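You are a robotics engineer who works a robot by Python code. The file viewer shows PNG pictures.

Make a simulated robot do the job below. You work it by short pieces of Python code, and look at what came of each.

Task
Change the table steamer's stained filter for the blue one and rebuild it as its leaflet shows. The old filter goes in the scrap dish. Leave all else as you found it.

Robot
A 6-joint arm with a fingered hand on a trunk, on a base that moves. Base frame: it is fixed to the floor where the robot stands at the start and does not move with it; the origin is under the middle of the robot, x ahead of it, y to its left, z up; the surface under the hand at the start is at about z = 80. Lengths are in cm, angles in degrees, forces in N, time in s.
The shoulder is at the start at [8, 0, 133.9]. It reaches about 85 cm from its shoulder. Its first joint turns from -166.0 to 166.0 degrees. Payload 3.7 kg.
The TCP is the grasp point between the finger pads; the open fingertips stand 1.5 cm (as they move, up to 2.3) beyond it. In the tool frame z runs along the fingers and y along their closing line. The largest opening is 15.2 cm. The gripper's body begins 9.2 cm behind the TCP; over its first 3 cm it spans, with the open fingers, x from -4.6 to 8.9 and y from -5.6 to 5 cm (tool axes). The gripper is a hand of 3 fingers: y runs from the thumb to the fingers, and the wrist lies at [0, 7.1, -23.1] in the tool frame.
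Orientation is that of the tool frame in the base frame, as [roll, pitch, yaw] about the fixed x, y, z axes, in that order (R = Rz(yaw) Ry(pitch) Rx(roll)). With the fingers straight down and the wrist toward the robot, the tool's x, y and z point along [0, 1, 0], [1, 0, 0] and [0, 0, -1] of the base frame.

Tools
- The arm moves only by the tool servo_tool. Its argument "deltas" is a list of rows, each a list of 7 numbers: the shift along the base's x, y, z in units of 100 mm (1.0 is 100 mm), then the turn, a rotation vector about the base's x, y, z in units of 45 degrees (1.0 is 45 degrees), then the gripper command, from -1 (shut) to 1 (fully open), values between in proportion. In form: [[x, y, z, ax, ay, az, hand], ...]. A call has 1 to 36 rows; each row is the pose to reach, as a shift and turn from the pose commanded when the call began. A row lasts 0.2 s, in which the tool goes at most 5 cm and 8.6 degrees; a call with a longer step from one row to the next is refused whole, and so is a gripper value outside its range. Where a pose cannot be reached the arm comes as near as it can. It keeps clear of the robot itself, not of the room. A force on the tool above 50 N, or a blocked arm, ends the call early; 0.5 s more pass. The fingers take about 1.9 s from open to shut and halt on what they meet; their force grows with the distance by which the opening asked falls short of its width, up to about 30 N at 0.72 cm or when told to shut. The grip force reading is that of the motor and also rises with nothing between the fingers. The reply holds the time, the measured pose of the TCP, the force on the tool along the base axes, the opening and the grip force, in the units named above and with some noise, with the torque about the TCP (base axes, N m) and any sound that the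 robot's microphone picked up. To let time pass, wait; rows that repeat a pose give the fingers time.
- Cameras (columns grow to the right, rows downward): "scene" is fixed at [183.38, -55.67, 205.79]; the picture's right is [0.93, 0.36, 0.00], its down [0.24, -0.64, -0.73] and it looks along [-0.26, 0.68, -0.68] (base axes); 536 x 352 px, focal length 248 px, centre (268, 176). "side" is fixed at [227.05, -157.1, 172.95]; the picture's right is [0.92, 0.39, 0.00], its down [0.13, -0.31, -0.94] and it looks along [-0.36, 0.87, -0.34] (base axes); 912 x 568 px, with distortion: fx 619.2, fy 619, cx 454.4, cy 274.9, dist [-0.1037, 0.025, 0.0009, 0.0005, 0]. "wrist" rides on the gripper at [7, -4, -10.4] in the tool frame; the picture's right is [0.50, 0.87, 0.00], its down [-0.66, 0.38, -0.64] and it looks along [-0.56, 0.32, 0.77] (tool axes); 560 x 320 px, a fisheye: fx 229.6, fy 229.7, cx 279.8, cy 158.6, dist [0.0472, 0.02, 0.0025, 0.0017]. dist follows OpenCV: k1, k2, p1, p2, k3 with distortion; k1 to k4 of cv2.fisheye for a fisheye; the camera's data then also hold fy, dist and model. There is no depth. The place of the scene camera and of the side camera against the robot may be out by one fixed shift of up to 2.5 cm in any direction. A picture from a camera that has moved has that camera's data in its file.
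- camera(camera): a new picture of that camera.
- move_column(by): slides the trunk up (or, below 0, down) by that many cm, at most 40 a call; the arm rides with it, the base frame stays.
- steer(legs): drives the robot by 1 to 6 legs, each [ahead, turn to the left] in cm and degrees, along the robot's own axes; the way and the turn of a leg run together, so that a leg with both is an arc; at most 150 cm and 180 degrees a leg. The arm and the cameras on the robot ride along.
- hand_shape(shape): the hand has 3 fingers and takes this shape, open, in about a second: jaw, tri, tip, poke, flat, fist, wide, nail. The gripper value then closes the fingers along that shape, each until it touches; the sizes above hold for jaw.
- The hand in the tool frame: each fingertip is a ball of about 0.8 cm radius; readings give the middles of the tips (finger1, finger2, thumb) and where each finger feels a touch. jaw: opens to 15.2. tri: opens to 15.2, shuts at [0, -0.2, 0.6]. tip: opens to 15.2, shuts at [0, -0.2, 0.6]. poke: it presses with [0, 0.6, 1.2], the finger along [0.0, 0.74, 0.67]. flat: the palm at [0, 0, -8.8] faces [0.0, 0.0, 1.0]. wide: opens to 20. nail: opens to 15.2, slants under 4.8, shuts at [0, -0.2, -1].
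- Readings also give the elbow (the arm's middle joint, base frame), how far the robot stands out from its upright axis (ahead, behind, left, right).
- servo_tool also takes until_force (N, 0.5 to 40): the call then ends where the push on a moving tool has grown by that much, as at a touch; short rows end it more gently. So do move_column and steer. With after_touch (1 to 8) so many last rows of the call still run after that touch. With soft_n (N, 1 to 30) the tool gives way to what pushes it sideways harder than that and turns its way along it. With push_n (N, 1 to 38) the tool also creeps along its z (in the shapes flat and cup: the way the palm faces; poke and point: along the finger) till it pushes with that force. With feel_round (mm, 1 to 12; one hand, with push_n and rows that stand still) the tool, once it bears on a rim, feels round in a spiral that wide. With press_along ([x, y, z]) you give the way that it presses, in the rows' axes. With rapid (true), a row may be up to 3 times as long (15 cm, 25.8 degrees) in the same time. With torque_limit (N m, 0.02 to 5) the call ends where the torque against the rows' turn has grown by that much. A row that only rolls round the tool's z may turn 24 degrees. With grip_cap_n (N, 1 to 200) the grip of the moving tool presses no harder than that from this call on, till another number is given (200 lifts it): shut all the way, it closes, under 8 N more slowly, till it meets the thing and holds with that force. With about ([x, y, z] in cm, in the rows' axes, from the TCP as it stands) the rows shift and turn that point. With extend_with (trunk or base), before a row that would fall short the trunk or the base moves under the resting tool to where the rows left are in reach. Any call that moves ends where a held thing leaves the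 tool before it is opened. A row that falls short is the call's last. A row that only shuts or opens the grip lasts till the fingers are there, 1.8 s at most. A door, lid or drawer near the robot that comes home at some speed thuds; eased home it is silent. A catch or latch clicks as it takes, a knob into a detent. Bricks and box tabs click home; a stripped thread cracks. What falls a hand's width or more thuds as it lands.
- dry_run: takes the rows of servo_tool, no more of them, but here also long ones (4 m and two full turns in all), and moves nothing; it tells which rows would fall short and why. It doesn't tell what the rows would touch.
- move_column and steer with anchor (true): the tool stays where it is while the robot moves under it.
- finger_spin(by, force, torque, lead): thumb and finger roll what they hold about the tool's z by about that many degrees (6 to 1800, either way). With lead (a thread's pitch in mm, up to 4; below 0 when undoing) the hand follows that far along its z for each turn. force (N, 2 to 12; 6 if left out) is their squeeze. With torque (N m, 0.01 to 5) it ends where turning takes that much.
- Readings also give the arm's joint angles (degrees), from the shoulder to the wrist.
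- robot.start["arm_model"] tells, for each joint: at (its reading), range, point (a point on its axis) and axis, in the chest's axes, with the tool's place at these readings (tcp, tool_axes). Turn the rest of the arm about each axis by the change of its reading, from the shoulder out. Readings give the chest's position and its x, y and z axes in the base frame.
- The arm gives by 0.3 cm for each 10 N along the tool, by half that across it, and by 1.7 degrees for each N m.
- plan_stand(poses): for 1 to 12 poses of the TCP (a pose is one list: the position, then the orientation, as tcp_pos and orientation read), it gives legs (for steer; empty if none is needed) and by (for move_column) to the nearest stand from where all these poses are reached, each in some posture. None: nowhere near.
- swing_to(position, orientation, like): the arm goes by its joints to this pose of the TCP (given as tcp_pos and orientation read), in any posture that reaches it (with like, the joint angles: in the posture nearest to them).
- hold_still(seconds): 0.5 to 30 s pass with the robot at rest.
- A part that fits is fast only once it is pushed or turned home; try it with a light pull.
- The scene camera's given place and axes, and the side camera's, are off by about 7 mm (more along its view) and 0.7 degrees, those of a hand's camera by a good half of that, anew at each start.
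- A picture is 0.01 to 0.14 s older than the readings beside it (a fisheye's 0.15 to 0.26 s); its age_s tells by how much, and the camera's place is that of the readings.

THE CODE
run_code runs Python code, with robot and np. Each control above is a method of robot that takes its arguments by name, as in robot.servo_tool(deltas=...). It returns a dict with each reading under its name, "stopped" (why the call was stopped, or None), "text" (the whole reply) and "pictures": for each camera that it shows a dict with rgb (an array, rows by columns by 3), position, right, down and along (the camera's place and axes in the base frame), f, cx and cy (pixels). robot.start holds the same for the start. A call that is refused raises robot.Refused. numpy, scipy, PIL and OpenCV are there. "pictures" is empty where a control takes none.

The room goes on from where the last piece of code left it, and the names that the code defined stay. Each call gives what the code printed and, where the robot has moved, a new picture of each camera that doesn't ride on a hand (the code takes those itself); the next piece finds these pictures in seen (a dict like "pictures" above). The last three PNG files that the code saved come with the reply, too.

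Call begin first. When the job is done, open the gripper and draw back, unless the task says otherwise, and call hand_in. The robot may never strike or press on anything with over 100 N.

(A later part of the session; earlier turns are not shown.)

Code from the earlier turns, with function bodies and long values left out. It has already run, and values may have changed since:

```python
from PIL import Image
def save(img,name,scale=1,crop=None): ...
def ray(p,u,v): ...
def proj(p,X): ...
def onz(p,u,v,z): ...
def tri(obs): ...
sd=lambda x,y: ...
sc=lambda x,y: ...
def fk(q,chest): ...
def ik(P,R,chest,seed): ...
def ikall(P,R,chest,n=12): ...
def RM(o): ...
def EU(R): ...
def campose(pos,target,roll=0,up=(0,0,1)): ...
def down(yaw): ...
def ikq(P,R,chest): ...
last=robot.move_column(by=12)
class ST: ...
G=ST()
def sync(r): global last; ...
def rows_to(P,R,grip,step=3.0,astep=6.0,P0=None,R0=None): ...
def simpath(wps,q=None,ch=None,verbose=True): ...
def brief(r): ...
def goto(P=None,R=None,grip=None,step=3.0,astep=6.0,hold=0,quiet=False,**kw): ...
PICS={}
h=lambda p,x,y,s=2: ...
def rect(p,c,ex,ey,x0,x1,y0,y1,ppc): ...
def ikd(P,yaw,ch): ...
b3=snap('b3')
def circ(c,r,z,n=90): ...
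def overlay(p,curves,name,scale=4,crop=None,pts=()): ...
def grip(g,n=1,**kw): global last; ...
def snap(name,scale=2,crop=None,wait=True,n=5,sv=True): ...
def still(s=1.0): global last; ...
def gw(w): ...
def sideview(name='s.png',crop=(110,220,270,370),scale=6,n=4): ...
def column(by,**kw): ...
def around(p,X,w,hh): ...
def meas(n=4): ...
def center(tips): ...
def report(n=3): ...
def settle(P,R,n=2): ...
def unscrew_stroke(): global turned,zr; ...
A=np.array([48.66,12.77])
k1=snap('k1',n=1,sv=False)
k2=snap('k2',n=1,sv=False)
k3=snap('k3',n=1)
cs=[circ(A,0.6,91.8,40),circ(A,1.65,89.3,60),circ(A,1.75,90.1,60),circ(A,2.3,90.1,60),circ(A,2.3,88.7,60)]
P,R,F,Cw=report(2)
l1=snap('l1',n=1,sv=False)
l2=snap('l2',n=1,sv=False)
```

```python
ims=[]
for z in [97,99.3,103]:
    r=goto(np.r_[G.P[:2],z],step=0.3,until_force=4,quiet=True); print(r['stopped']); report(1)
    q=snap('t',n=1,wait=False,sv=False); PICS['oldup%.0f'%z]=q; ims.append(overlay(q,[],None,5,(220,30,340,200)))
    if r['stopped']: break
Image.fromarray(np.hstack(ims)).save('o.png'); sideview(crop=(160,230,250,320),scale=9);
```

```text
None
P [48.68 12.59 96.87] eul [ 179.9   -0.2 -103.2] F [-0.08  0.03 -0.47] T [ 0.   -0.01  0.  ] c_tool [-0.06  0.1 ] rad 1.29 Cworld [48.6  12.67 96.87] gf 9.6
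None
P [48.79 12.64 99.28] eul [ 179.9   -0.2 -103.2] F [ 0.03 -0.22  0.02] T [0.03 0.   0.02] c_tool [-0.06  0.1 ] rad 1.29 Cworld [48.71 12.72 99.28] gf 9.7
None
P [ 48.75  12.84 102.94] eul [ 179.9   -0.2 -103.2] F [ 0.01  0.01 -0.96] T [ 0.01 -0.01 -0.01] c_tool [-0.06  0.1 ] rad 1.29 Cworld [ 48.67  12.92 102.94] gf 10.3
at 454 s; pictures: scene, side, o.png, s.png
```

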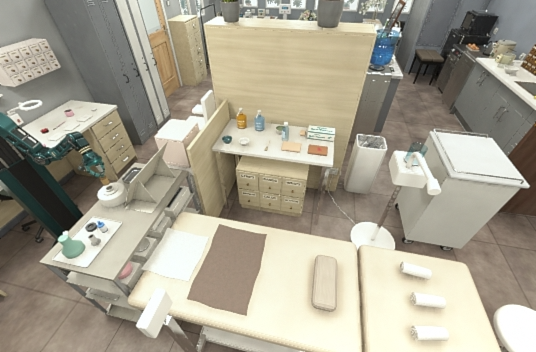

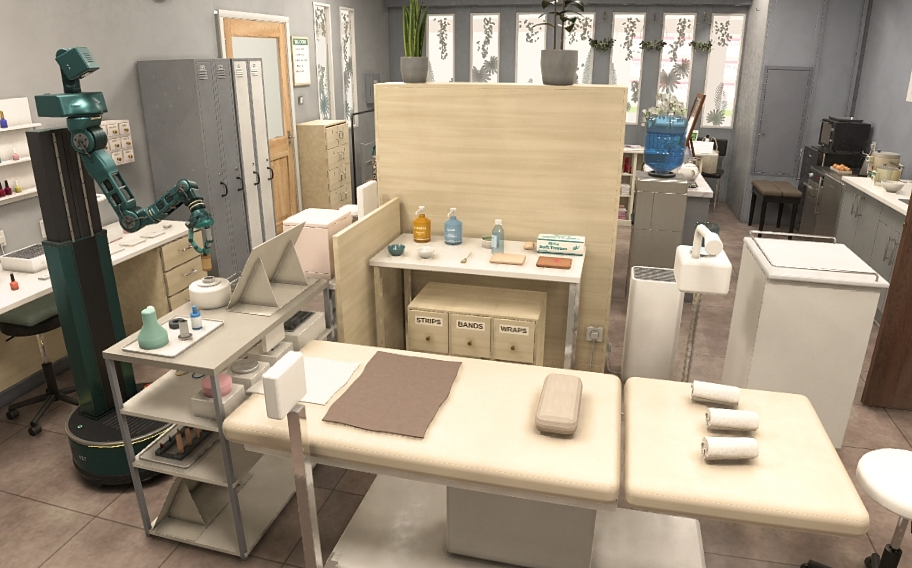

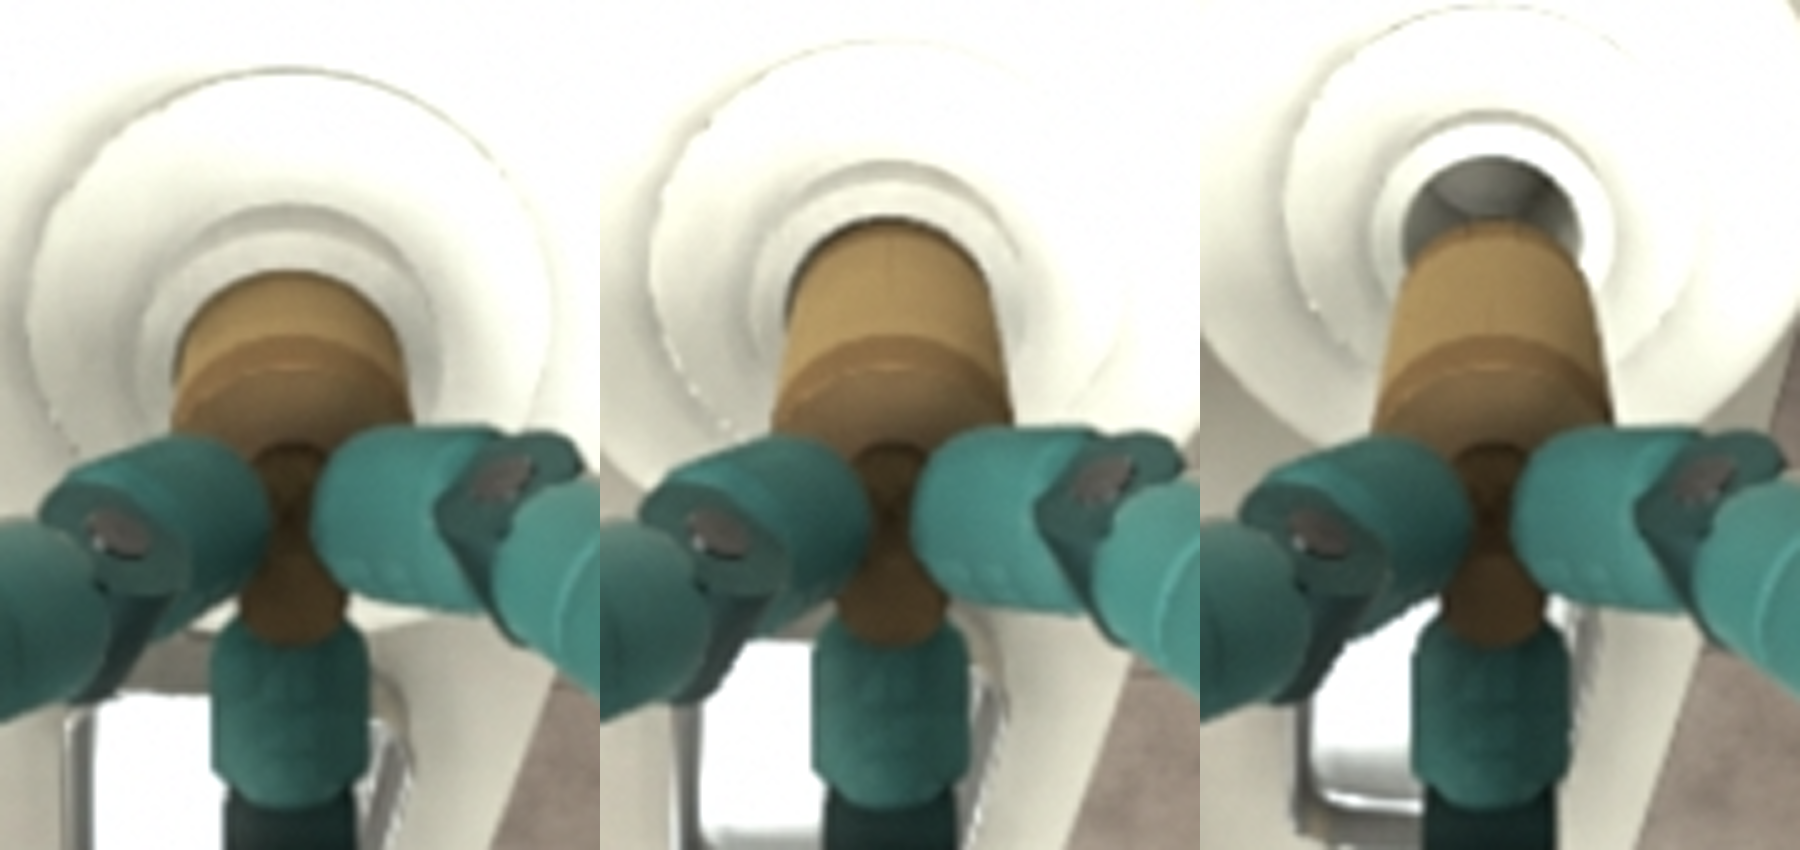

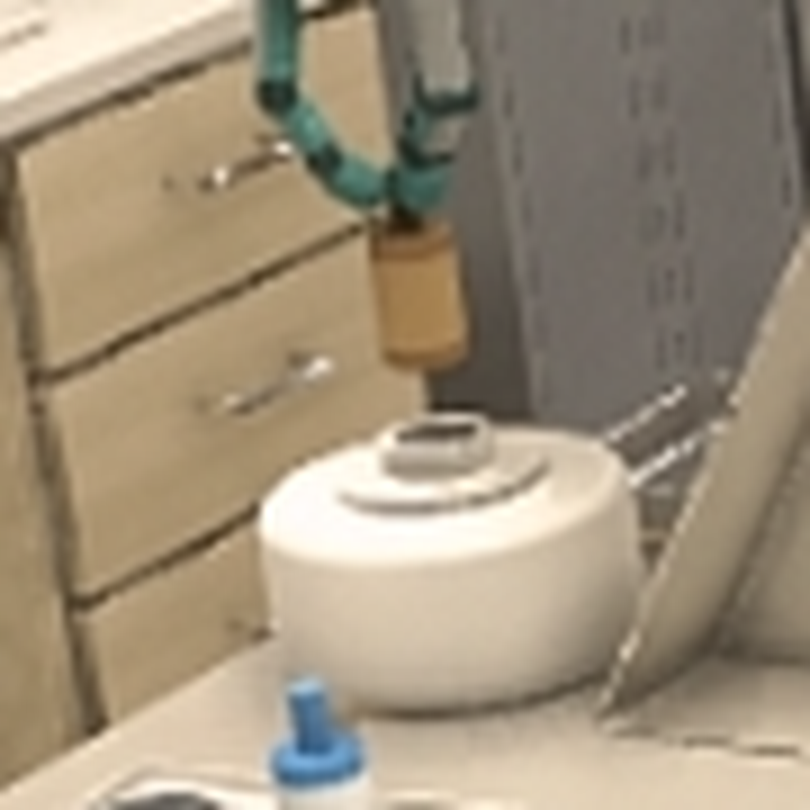

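```python
cr=[onz(*h(k3,*u),82.7) for u in [(482,104),(630,155),(560,320),(428,282)]]; print(np.array(cr),np.mean(cr,0))
DP=np.mean(cr,0)[:2]
sync(still(0.5))
simpath([(np.r_[DP,102],down(-85)),(np.r_[DP,88],down(-85))])
goto(np.r_[DP,102],down(-85),step=2,astep=4,quiet=True)
goto(np.r_[DP,92],step=1.2); snap('m0',n=1)
```

```text
[[50.58 28.23 82.7 ]
 [41.07 26.6  82.7 ]
 [38.11 40.59 82.7 ]
 [48.69 42.28 82.7 ]] [44.61 34.43 82.7 ]
  to [ 44.61  34.43 102.  ] err 0.00 jump 4 [ -48.81   29.07    0.     85.36  -26.58  -83.95 -140.66]
  to [44.61 34.43 88.  ] err 0.00 jump 8 [ -48.81   28.22    0.     56.1   -31.85  -57.49 -125.22]
t 459.9 pos [44.46, 34.33, 91.98] ori [-180.0, -0.2, -84.8] F [-0.1, -0.1, -0.5] T [-0.01, 0.04, 0.01] w 1.01 gf 7.3 q [-48.8, 26.7, 0.0, 67.4, -29.1, -65.9, -131.0]  
   >> touch: [[0.63, 0.41, 0.55], [-0.75, 0.41, 0.64], [0.11, -0.63, 0.59]]
   >> joints allow a turn about the tool's z of: [60.0, -30.0]
at 460 s; pictures: scene, side, m0.png
```

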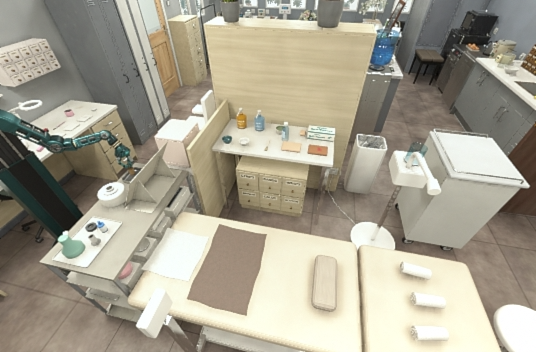

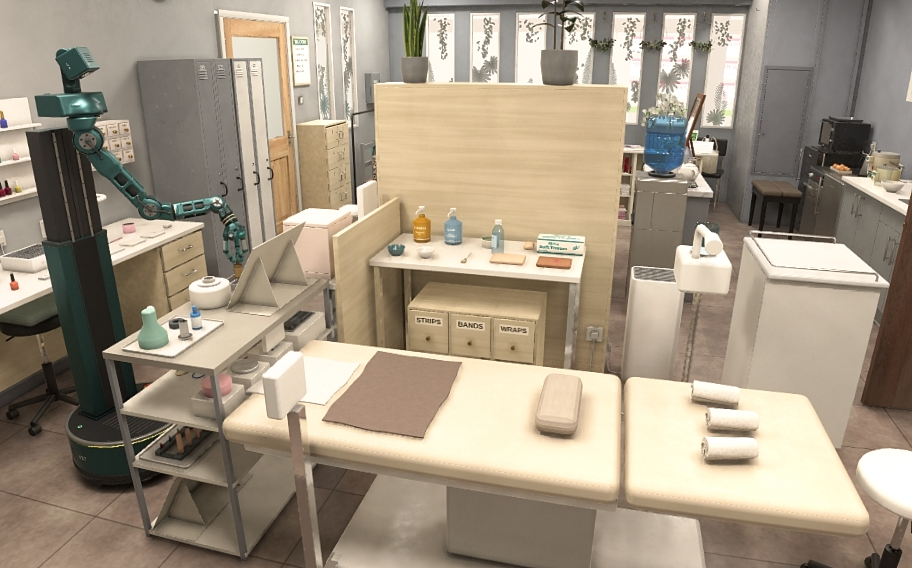

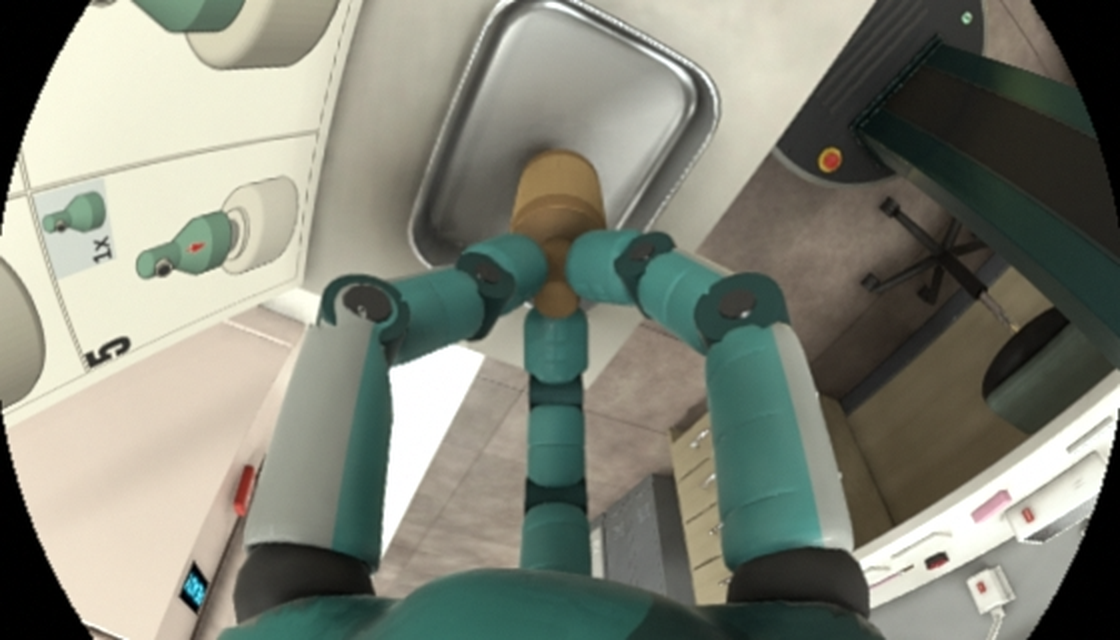

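```python
r=goto(np.r_[DP,88],step=0.12,until_force=2); report(1)
if r['stopped']:
    grip(gw(1.8),2); grip(gw(4),2); brief(last)
    goto(G.P+[0,0,3],step=0.7,quiet=True); goto(np.r_[DP,99],step=2,grip=gw(8),quiet=True); snap('m1',n=1)
```

```text
t 466.2 pos [44.5, 34.34, 89.25] ori [-180.0, -0.2, -84.8] F [-0.3, -0.2, 0.4] T [0.02, 0.01, 0.01] w 1.18 gf 7.6 q [-48.9, 27.3, 0.0, 60.3, -30.8, -60.3, -127.3] STOP stopped in row 27: the force on the tool changed by as much as was asked; the commanded pose now lies on the row's line, as far along as the tool got
   >> touch: [[0.57, 0.43, 0.55], [-0.72, 0.29, 0.53], [-0.03, -0.6, 0.42]]
   >> joints allow a turn about the tool's z of: [50.0, -30.0]
   >> stopped in row 27: the force on the tool changed by as much as was asked; the commanded pose now lies on the row's line, as far along as the tool got
   off target by 1.26
P [44.52 34.34 89.25] eul [-180.    -0.2  -84.8] F [0.44 0.17 0.27] T [-0.01 -0.02  0.02] c_tool [-0.09  0.05] rad 1.30 Cworld [44.46 34.43 89.25] gf 7.5
t 469.0 pos [44.51, 34.34, 89.25] ori [-180.0, -0.2, -84.8] F [0.8, 0.0, -0.2] T [0.0, 0.0, -0.01] w 4.11 gf 0.1 q [-48.9, 27.3, 0.0, 60.2, -30.8, -60.3, -127.3]  
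   >> mean force: [0.12, 0.11, -0.05]
   >> joints allow a turn about the tool's z of: [50.0, -30.0]
at 472 s; pictures: scene, side, m1.png
```

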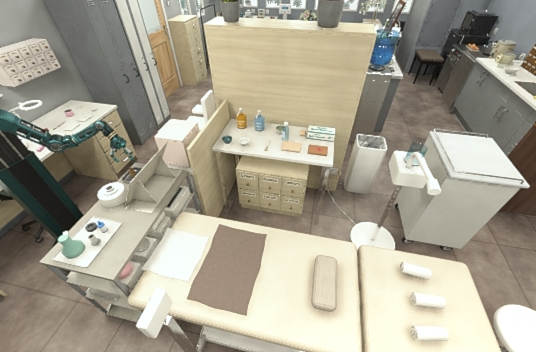

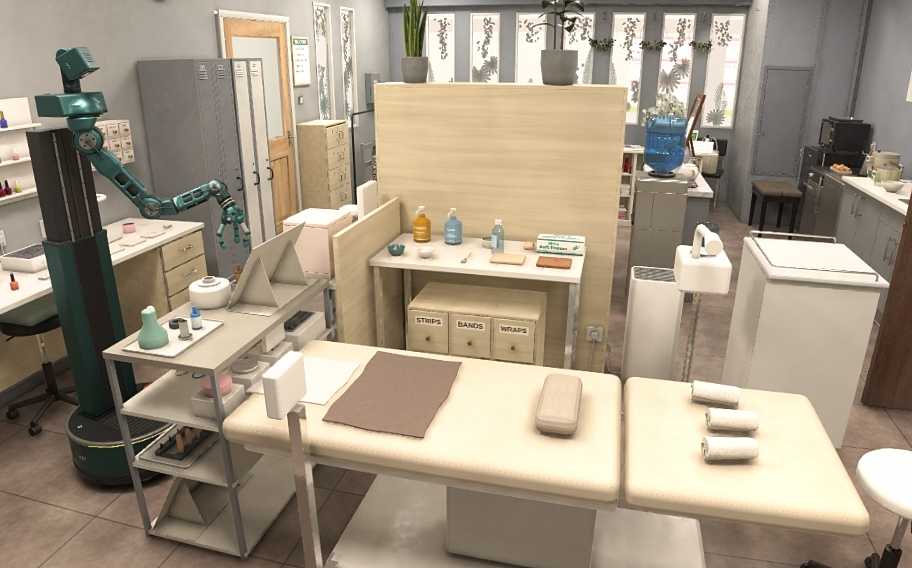

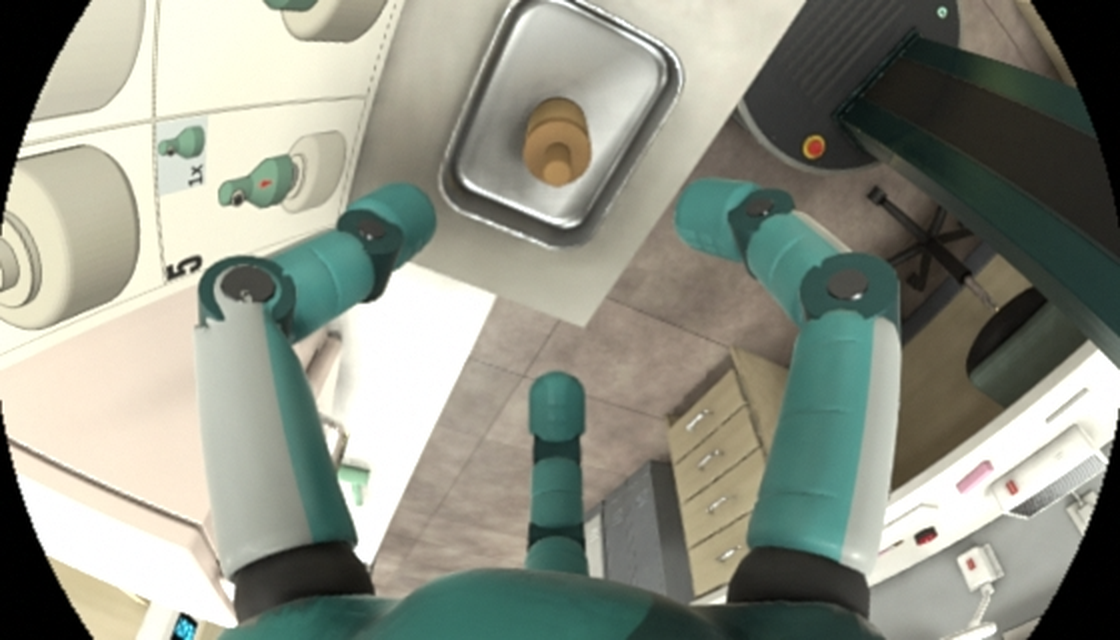

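```python
goto([47.6,16.0,98],down(-103),quiet=True); n0=snap('n0',n=1,sv=False); save(n0['rgb'],'n0.png',8,around(n0,np.r_[A,90],100,100))
goto(np.r_[A,100],down(-103),quiet=True); n1=snap('n1',n=1,sv=False)
goto([55,-2,103],down(-120),quiet=True); column(-7); sync(still(0.5))
FP=np.array([62.35,-8.8])
goto(np.r_[FP,95],down(-128),grip=gw(4),quiet=True); n2=snap('n2',n=1,sv=False)
goto(np.r_[FP,91.5],down(-128),step=1); n3=snap('n3',n=1,sv=False)
cs=[circ(FP,0.68,89.1,40),circ(FP,1.72,86.3,60),circ(FP,1.72,80.4,60)]
Image.fromarray(np.hstack([overlay(q,cs,None,8,around(q,np.r_[FP,86],100,110)) for q in (n2,n3)])).save('o.png')
```

```text
t 482.6 pos [62.28, -8.88, 91.62] ori [-180.0, 0.1, -128.2] F [-0.1, -0.1, -0.3] T [0.0, -0.01, -0.03] w 3.99 gf 0.1 q [5.2, 35.4, 0.0, 66.2, -22.1, -68.0, -144.9]  
   >> joints allow a turn about the tool's z of: [60.0, -20.0]
at 483 s; pictures: scene, side, n0.png, o.png
```

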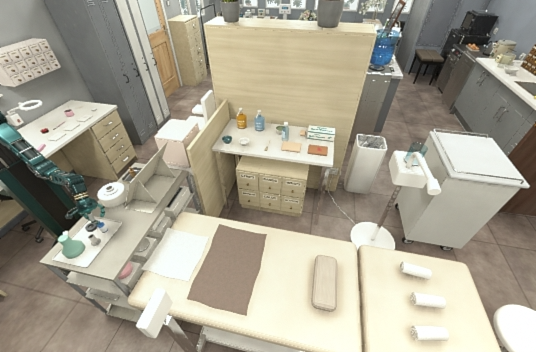

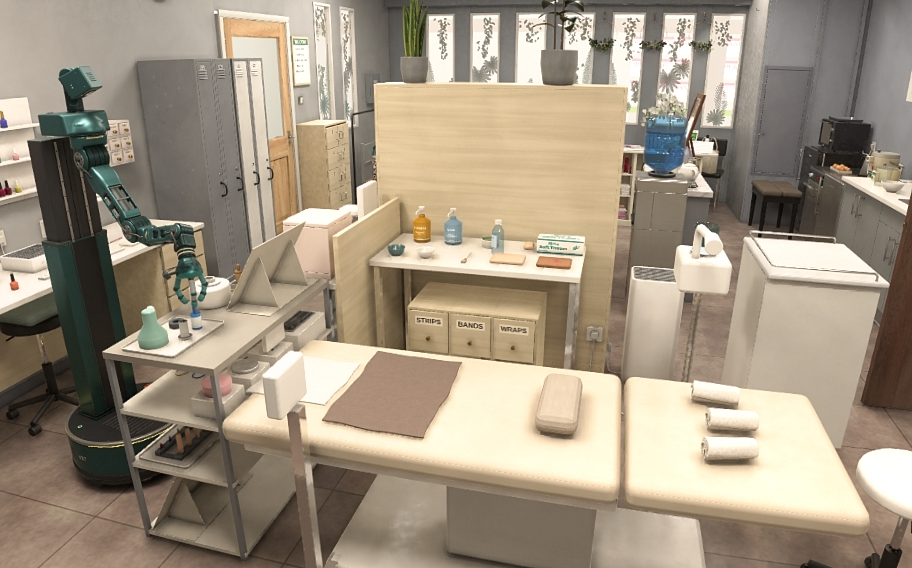

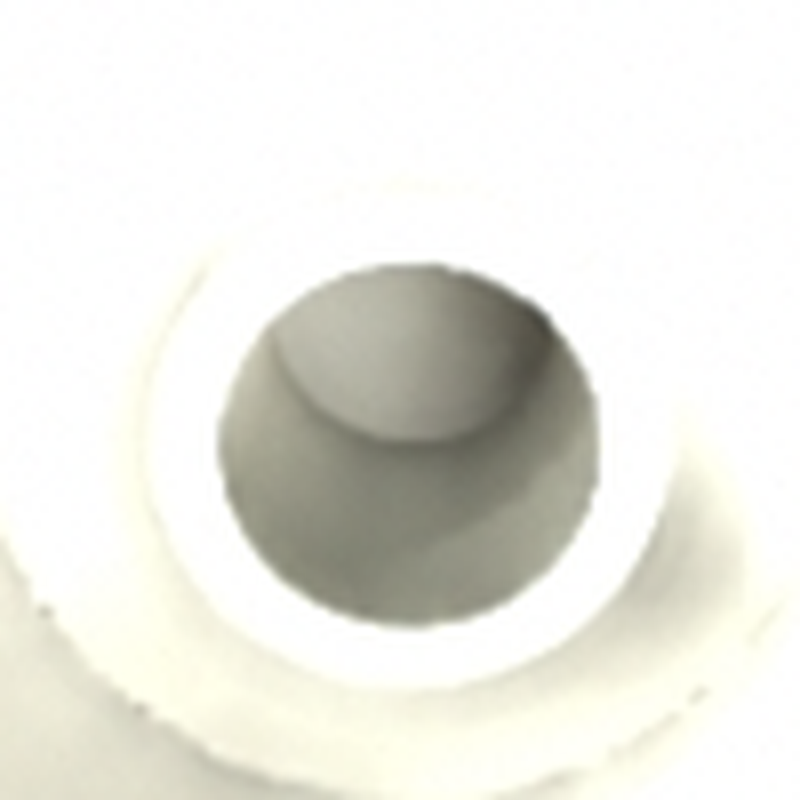

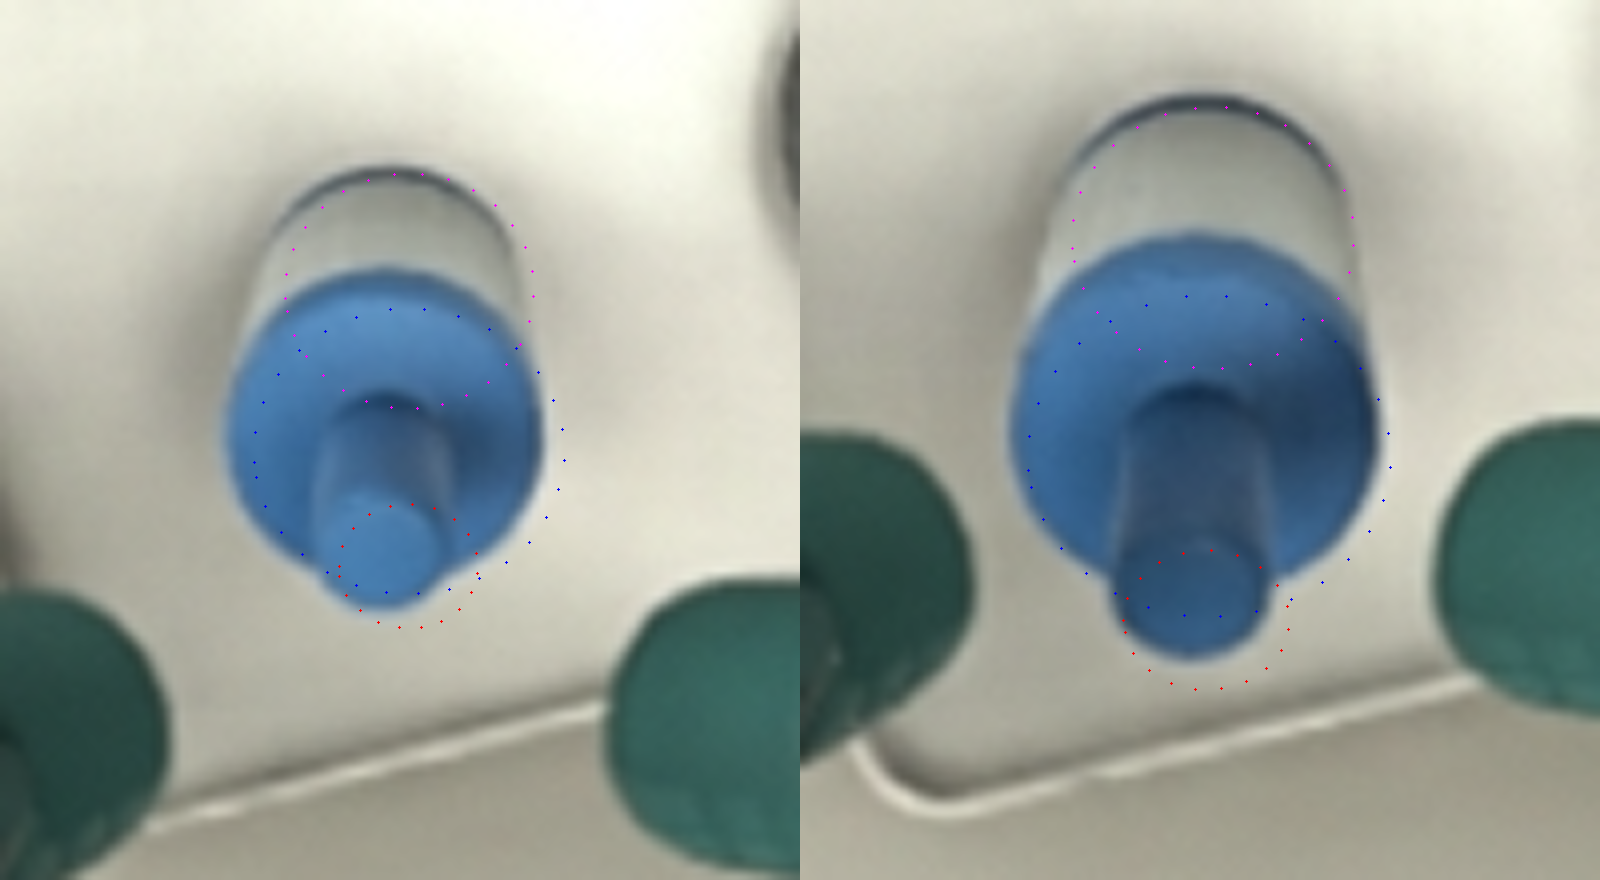

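```python
FP=np.array([62.52,-9.0])
sync(still(0.5)); goto(np.r_[FP,89.0],down(-128),step=0.5,grip=gw(2.8),quiet=True); settle(np.r_[FP,89.0],down(-128)); report(1)
n4=snap('n4',n=1,sv=False); l0=PICS['l0']
Image.fromarray(np.hstack([overlay(q,[],None,8,(230,70,330,180)) for q in (l0,n4)])).save('o.png')
```

```text
P [62.43 -9.01 88.86] eul [-180.     0.  -128.1] F [-0.09  0.61 -0.14] T [ 0.01 -0.02  0.01] c_tool [-0.07 -0.  ] rad 2.18 Cworld [62.47 -8.95 88.86] gf 0.1
at 488 s; pictures: scene, side, o.png
```

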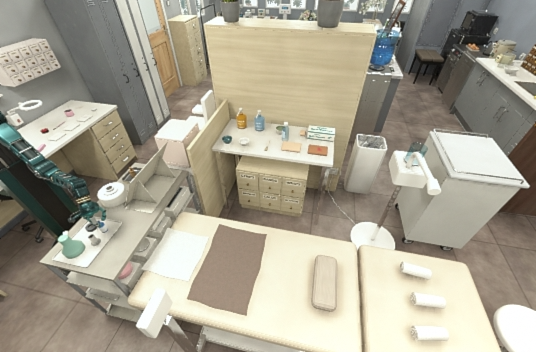

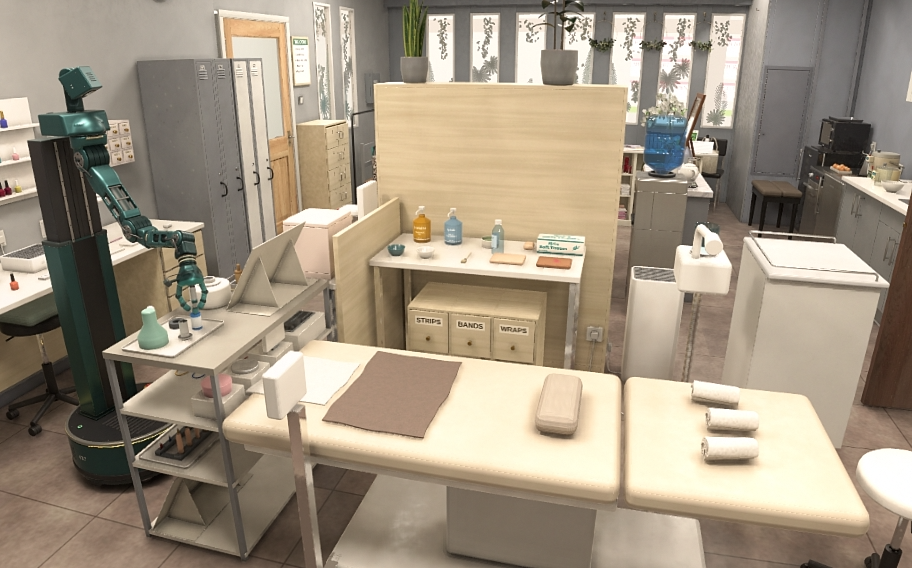

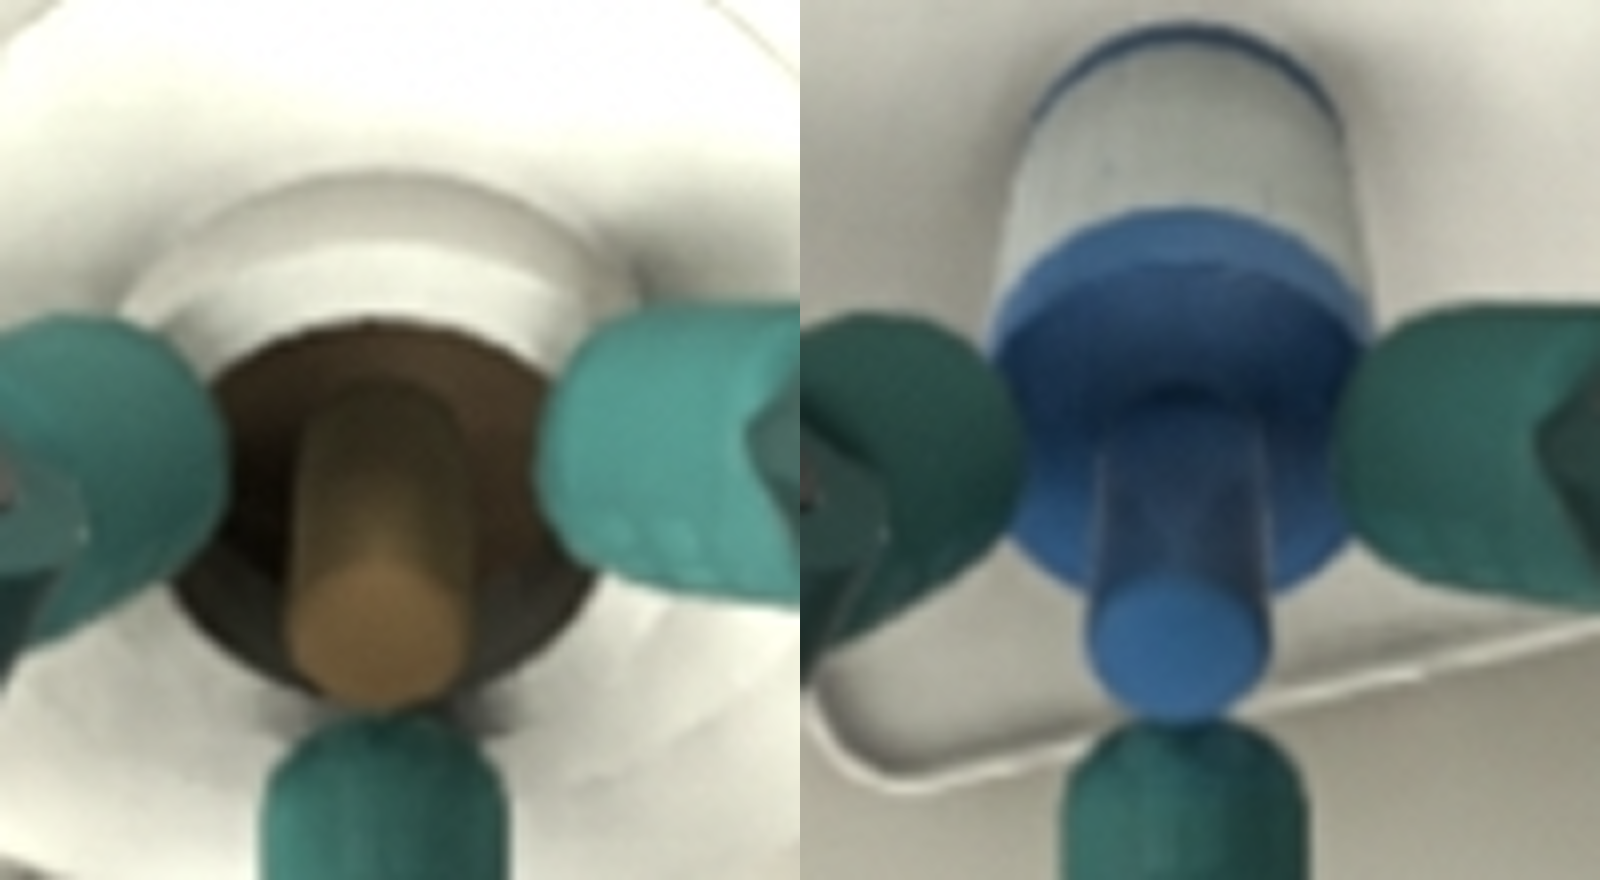

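```python
goto(G.P+[0,0,0.25],quiet=True,hold=1)
grip(gw(2.0),2); grip(-1,3,grip_cap_n=4); report(1)
grip(-1,3,grip_cap_n=10); P,R,F,Cw=report(2); brief(last); NEW0=(P,R,Cw); sync(last)
r=goto(G.P+[0,0,2],step=0.25,until_force=4,quiet=True); report(1)
n5=snap('n5',n=1,sv=False)
Image.fromarray(np.hstack([overlay(q,[],None,8,(230,60,330,180)) for q in (PICS['oldup103'],n5)])).save('o.png')
```

```text
P [62.51 -8.95 89.  ] eul [-180.     0.  -128.1] F [ 0.28 -0.38  0.28] T [-0.01 -0.01  0.01] c_tool [ 0.05 -0.03] rad 1.31 Cworld [62.51 -9.01 89.  ] gf 4.3
P [62.52 -8.95 89.  ] eul [-180.     0.  -128.1] F [0.01 0.04 0.1 ] T [ 0.01 -0.01 -0.  ] c_tool [ 0.08 -0.08] rad 1.26 Cworld [62.53 -9.07 89.  ] gf 10.3
t 492.9 pos [62.52, -8.95, 89.0] ori [180.0, 0.0, -128.1] F [-0.6, 0.6, 0.9] T [-0.01, -0.03, 0.02] w 1.06 gf 10.3 q [5.4, 35.6, 0.0, 60.6, -23.0, -62.9, -142.8]  
   >> mean force: [-0.03, 0.0, 0.12]
   >> touch: [[0.67, 0.28, 0.6], [-0.54, 0.3, 0.62], [0.09, -0.66, 0.61]]
P [62.35 -9.01 91.14] eul [-180.     0.  -128.1] F [ 0.   -0.34 -0.48] T [-0.01  0.02  0.01] c_tool [ 0.08 -0.08] rad 1.26 Cworld [62.36 -9.13 91.14] gf 9.4
at 496 s; pictures: scene, side, o.png
```

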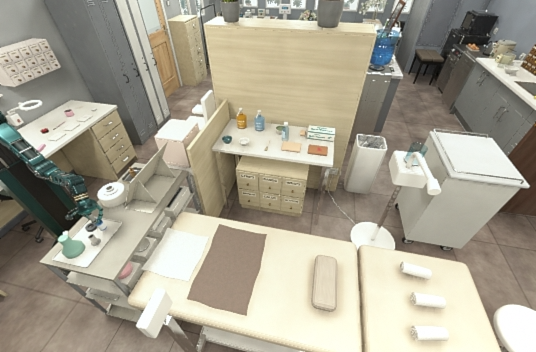

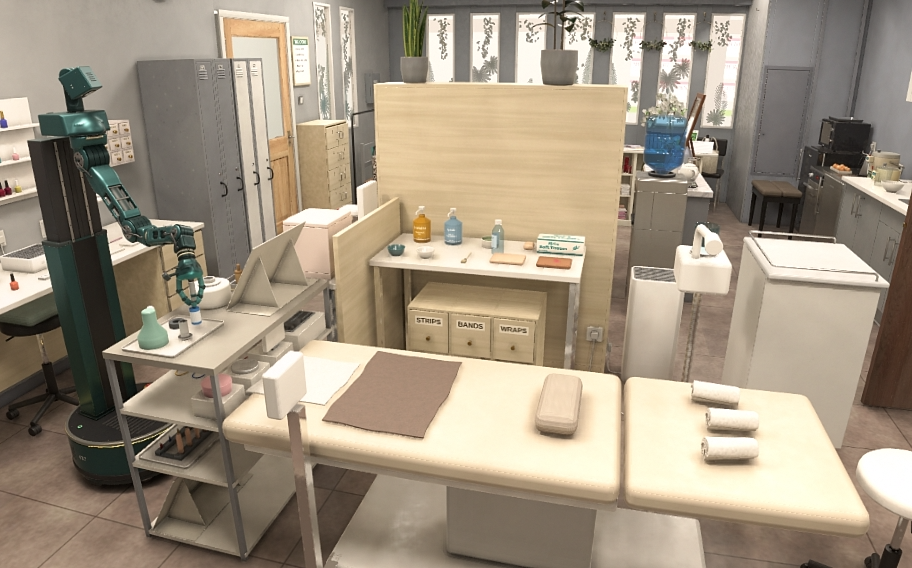

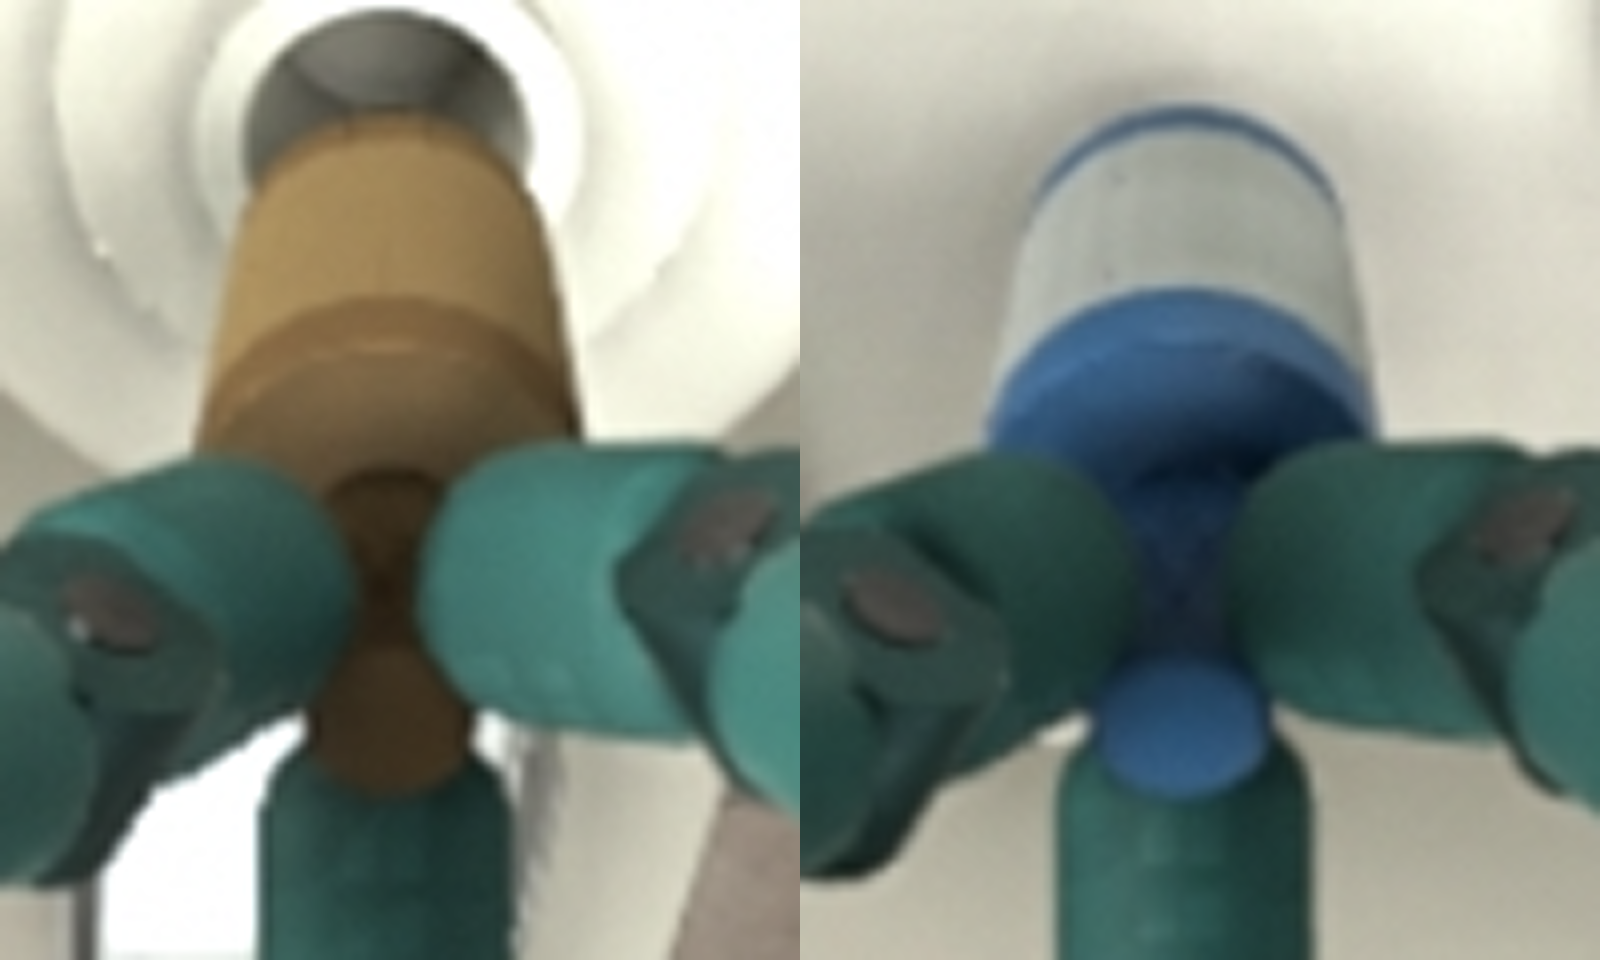

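```python
goto(G.P+[0,0,5],step=1.5,quiet=True); column(7); sync(still(0.5))
goto([55,-2,104],down(-118),step=2,astep=4,quiet=True)
goto(np.r_[A,104],down(-103),step=2,astep=4,quiet=True); sync(still(0.5))
goto(np.r_[A,102.9],down(-103),step=0.5,quiet=True,hold=1); report(1); o0=snap('o0',n=1,sv=False)
goto(np.r_[A,100.2],down(-103),step=0.4,until_force=2,quiet=True); report(1); o1=snap('o1',n=1,sv=False)
Image.fromarray(np.hstack([overlay(q,[],None,8,(245,50,313,130)) for q in (PICS['oldup103'],o0,o1)])).save('o.png')
```

```text
P [ 48.71  12.68 102.87] eul [ 179.9    0.1 -102.8] F [-0.43 -0.09 -0.59] T [-0.02 -0.01  0.02] c_tool [ 0.08 -0.08] rad 1.26 Cworld [ 48.77  12.58 102.87] gf 10.1
P [ 48.57  12.9  100.2 ] eul [ 179.9    0.1 -102.8] F [ 0.   -0.22 -0.78] T [-0.05 -0.01  0.02] c_tool [ 0.04 -0.06] rad 1.28 Cworld [ 48.61  12.85 100.2 ] gf 10.0
at 509 s; pictures: scene, side, o.png
```

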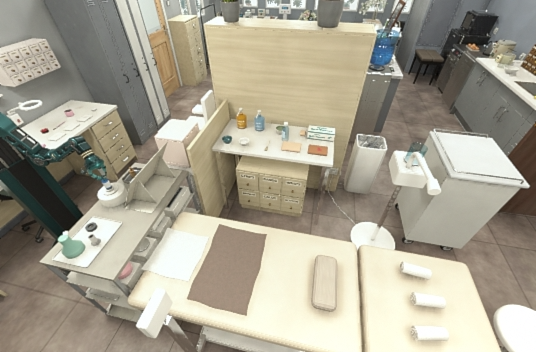

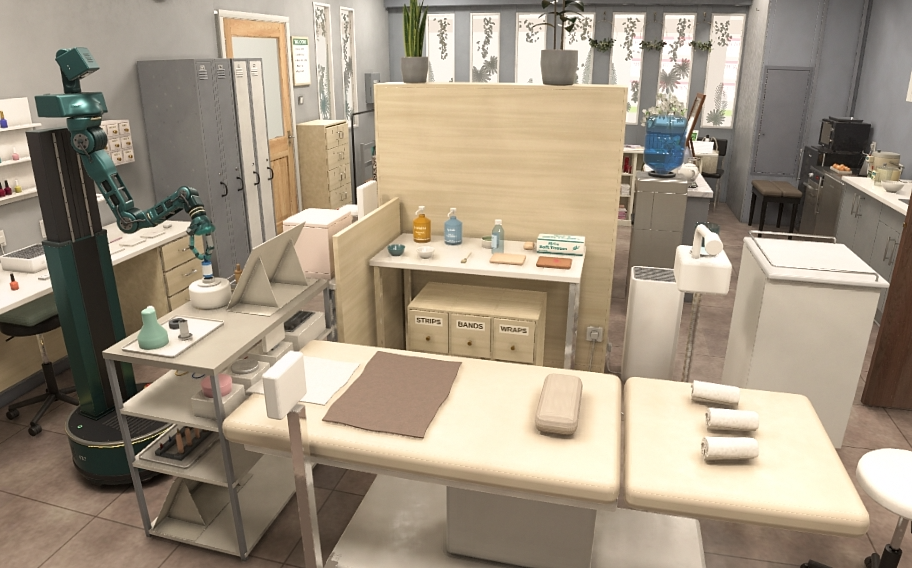

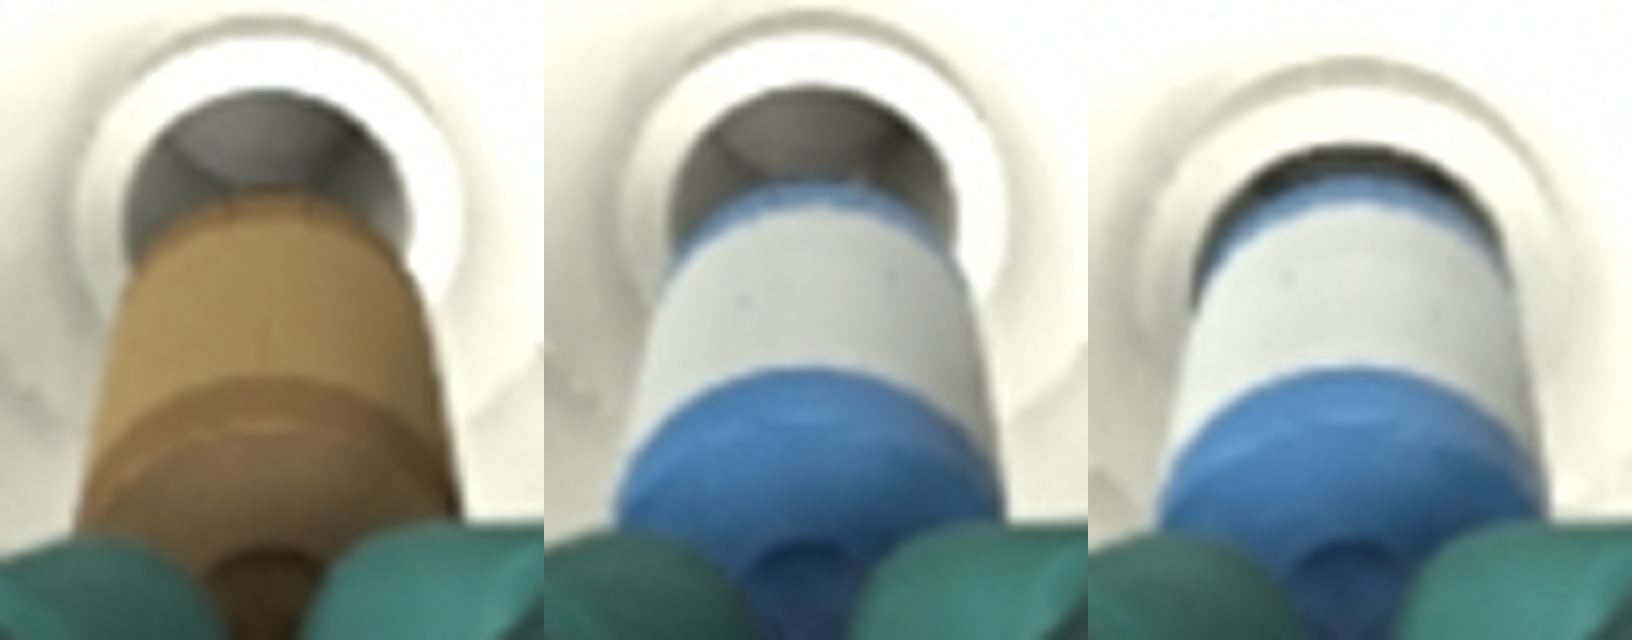

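```python
goto(G.P+[0.07,0,-0.2],quiet=True)
r=goto(G.P+[0,0,-2],step=0.12,until_force=2.5); report(1)
if not r['stopped']:
    r=goto(np.r_[G.P[:2],93.3],step=0.25,until_force=3); report(1)
o2=snap('o2',5,(200,50,360,220),n=1)
```

```text
t 513.5 pos [48.8, 12.85, 98.07] ori [179.9, 0.1, -102.8] F [0.3, -0.1, -1.2] T [0.0, -0.04, 0.04] w 1.07 gf 9.6 q [-22.9, 13.8, 0.0, 101.3, -22.1, -81.5, -147.8]  
   >> touch: [[0.64, 0.31, 0.6], [-0.61, 0.35, 0.68], [0.02, -0.7, 0.65]]
   >> joints allow a turn about the tool's z of: [70.0, -20.0]
P [48.8  12.86 98.03] eul [ 179.9    0.1 -102.8] F [-0.06 -0.61 -0.75] T [ 0.    0.02 -0.05] c_tool [ 0.04 -0.06] rad 1.28 Cworld [48.84 12.81 98.03] gf 10.1
t 518.3 pos [48.7, 12.79, 93.32] ori [179.9, 0.1, -102.8] F [-0.1, 0.5, -0.3] T [0.02, -0.03, -0.01] w 1.07 gf 9.4 q [-22.8, 12.0, 0.0, 93.3, -22.9, -72.5, -144.0]  
   >> touch: [[0.61, 0.31, 0.62], [-0.57, 0.37, 0.54], [-0.02, -0.75, 0.61]]
   >> joints allow a turn about the tool's z of: [80.0, -20.0]
P [48.69 12.79 93.32] eul [ 179.9    0.1 -102.8] F [-0.57 -0.15 -0.74] T [0.02 0.   0.02] c_tool [ 0.02 -0.04] rad 1.29 Cworld [48.73 12.76 93.32] gf 9.6
at 519 s; pictures: scene, side, o2.png
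```

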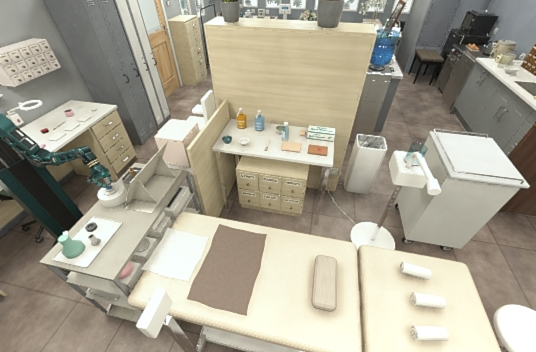

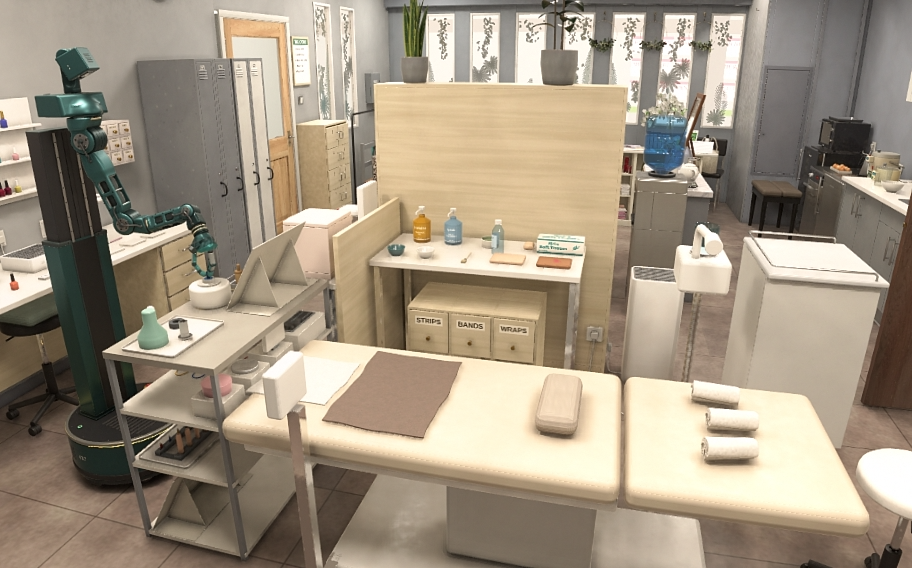

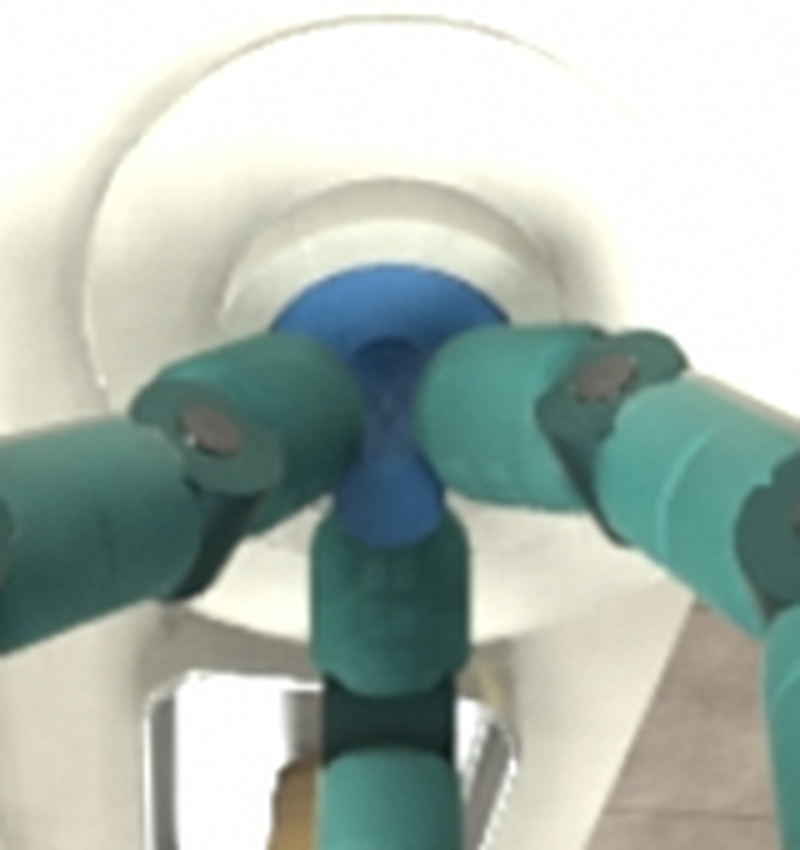

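```python
r=goto(np.r_[G.P[:2],91.8],step=0.07,until_force=3); report(2); brief(last)
```

```text
t 524.3 pos [48.67, 12.8, 92.08] ori [179.9, 0.1, -102.8] F [-0.9, 0.2, 0.9] T [-0.03, 0.0, 0.03] w 1.09 gf 10.3 q [-22.9, 11.8, 0.0, 91.0, -23.3, -70.1, -142.9] STOP stopped in row 22: the force on the tool changed by as much as was asked; the commanded pose now lies on the row's line, as far along as the tool got
   >> touch: [[0.55, 0.28, 0.6], [-0.55, 0.29, 0.63], [0.06, -0.71, 0.61]]
   >> joints allow a turn about the tool's z of: [90.0, -20.0]
   >> stopped in row 22: the force on the tool changed by as much as was asked; the commanded pose now lies on the row's line, as far along as the tool got
P [48.67 12.8  92.08] eul [ 179.9    0.1 -102.8] F [-0.13  0.01  1.06] T [0.01 0.01 0.01] c_tool [ 0.06 -0.06] rad 1.27 Cworld [48.72 12.73 92.08] gf 10.2
t 525.3 pos [48.67, 12.8, 92.08] ori [179.9, 0.1, -102.8] F [0.1, -0.6, 2.0] T [0.0, 0.02, 0.03] w 1.04 gf 10.2 q [-22.9, 11.8, 0.0, 91.0, -23.3, -70.1, -142.9]  
   >> mean force: [-0.23, -0.19, 1.2]
   >> touch: [[0.57, 0.29, 0.59], [-0.58, 0.28, 0.59], [0.06, -0.72, 0.57]]
at 525 s; pictures: scene, side
```

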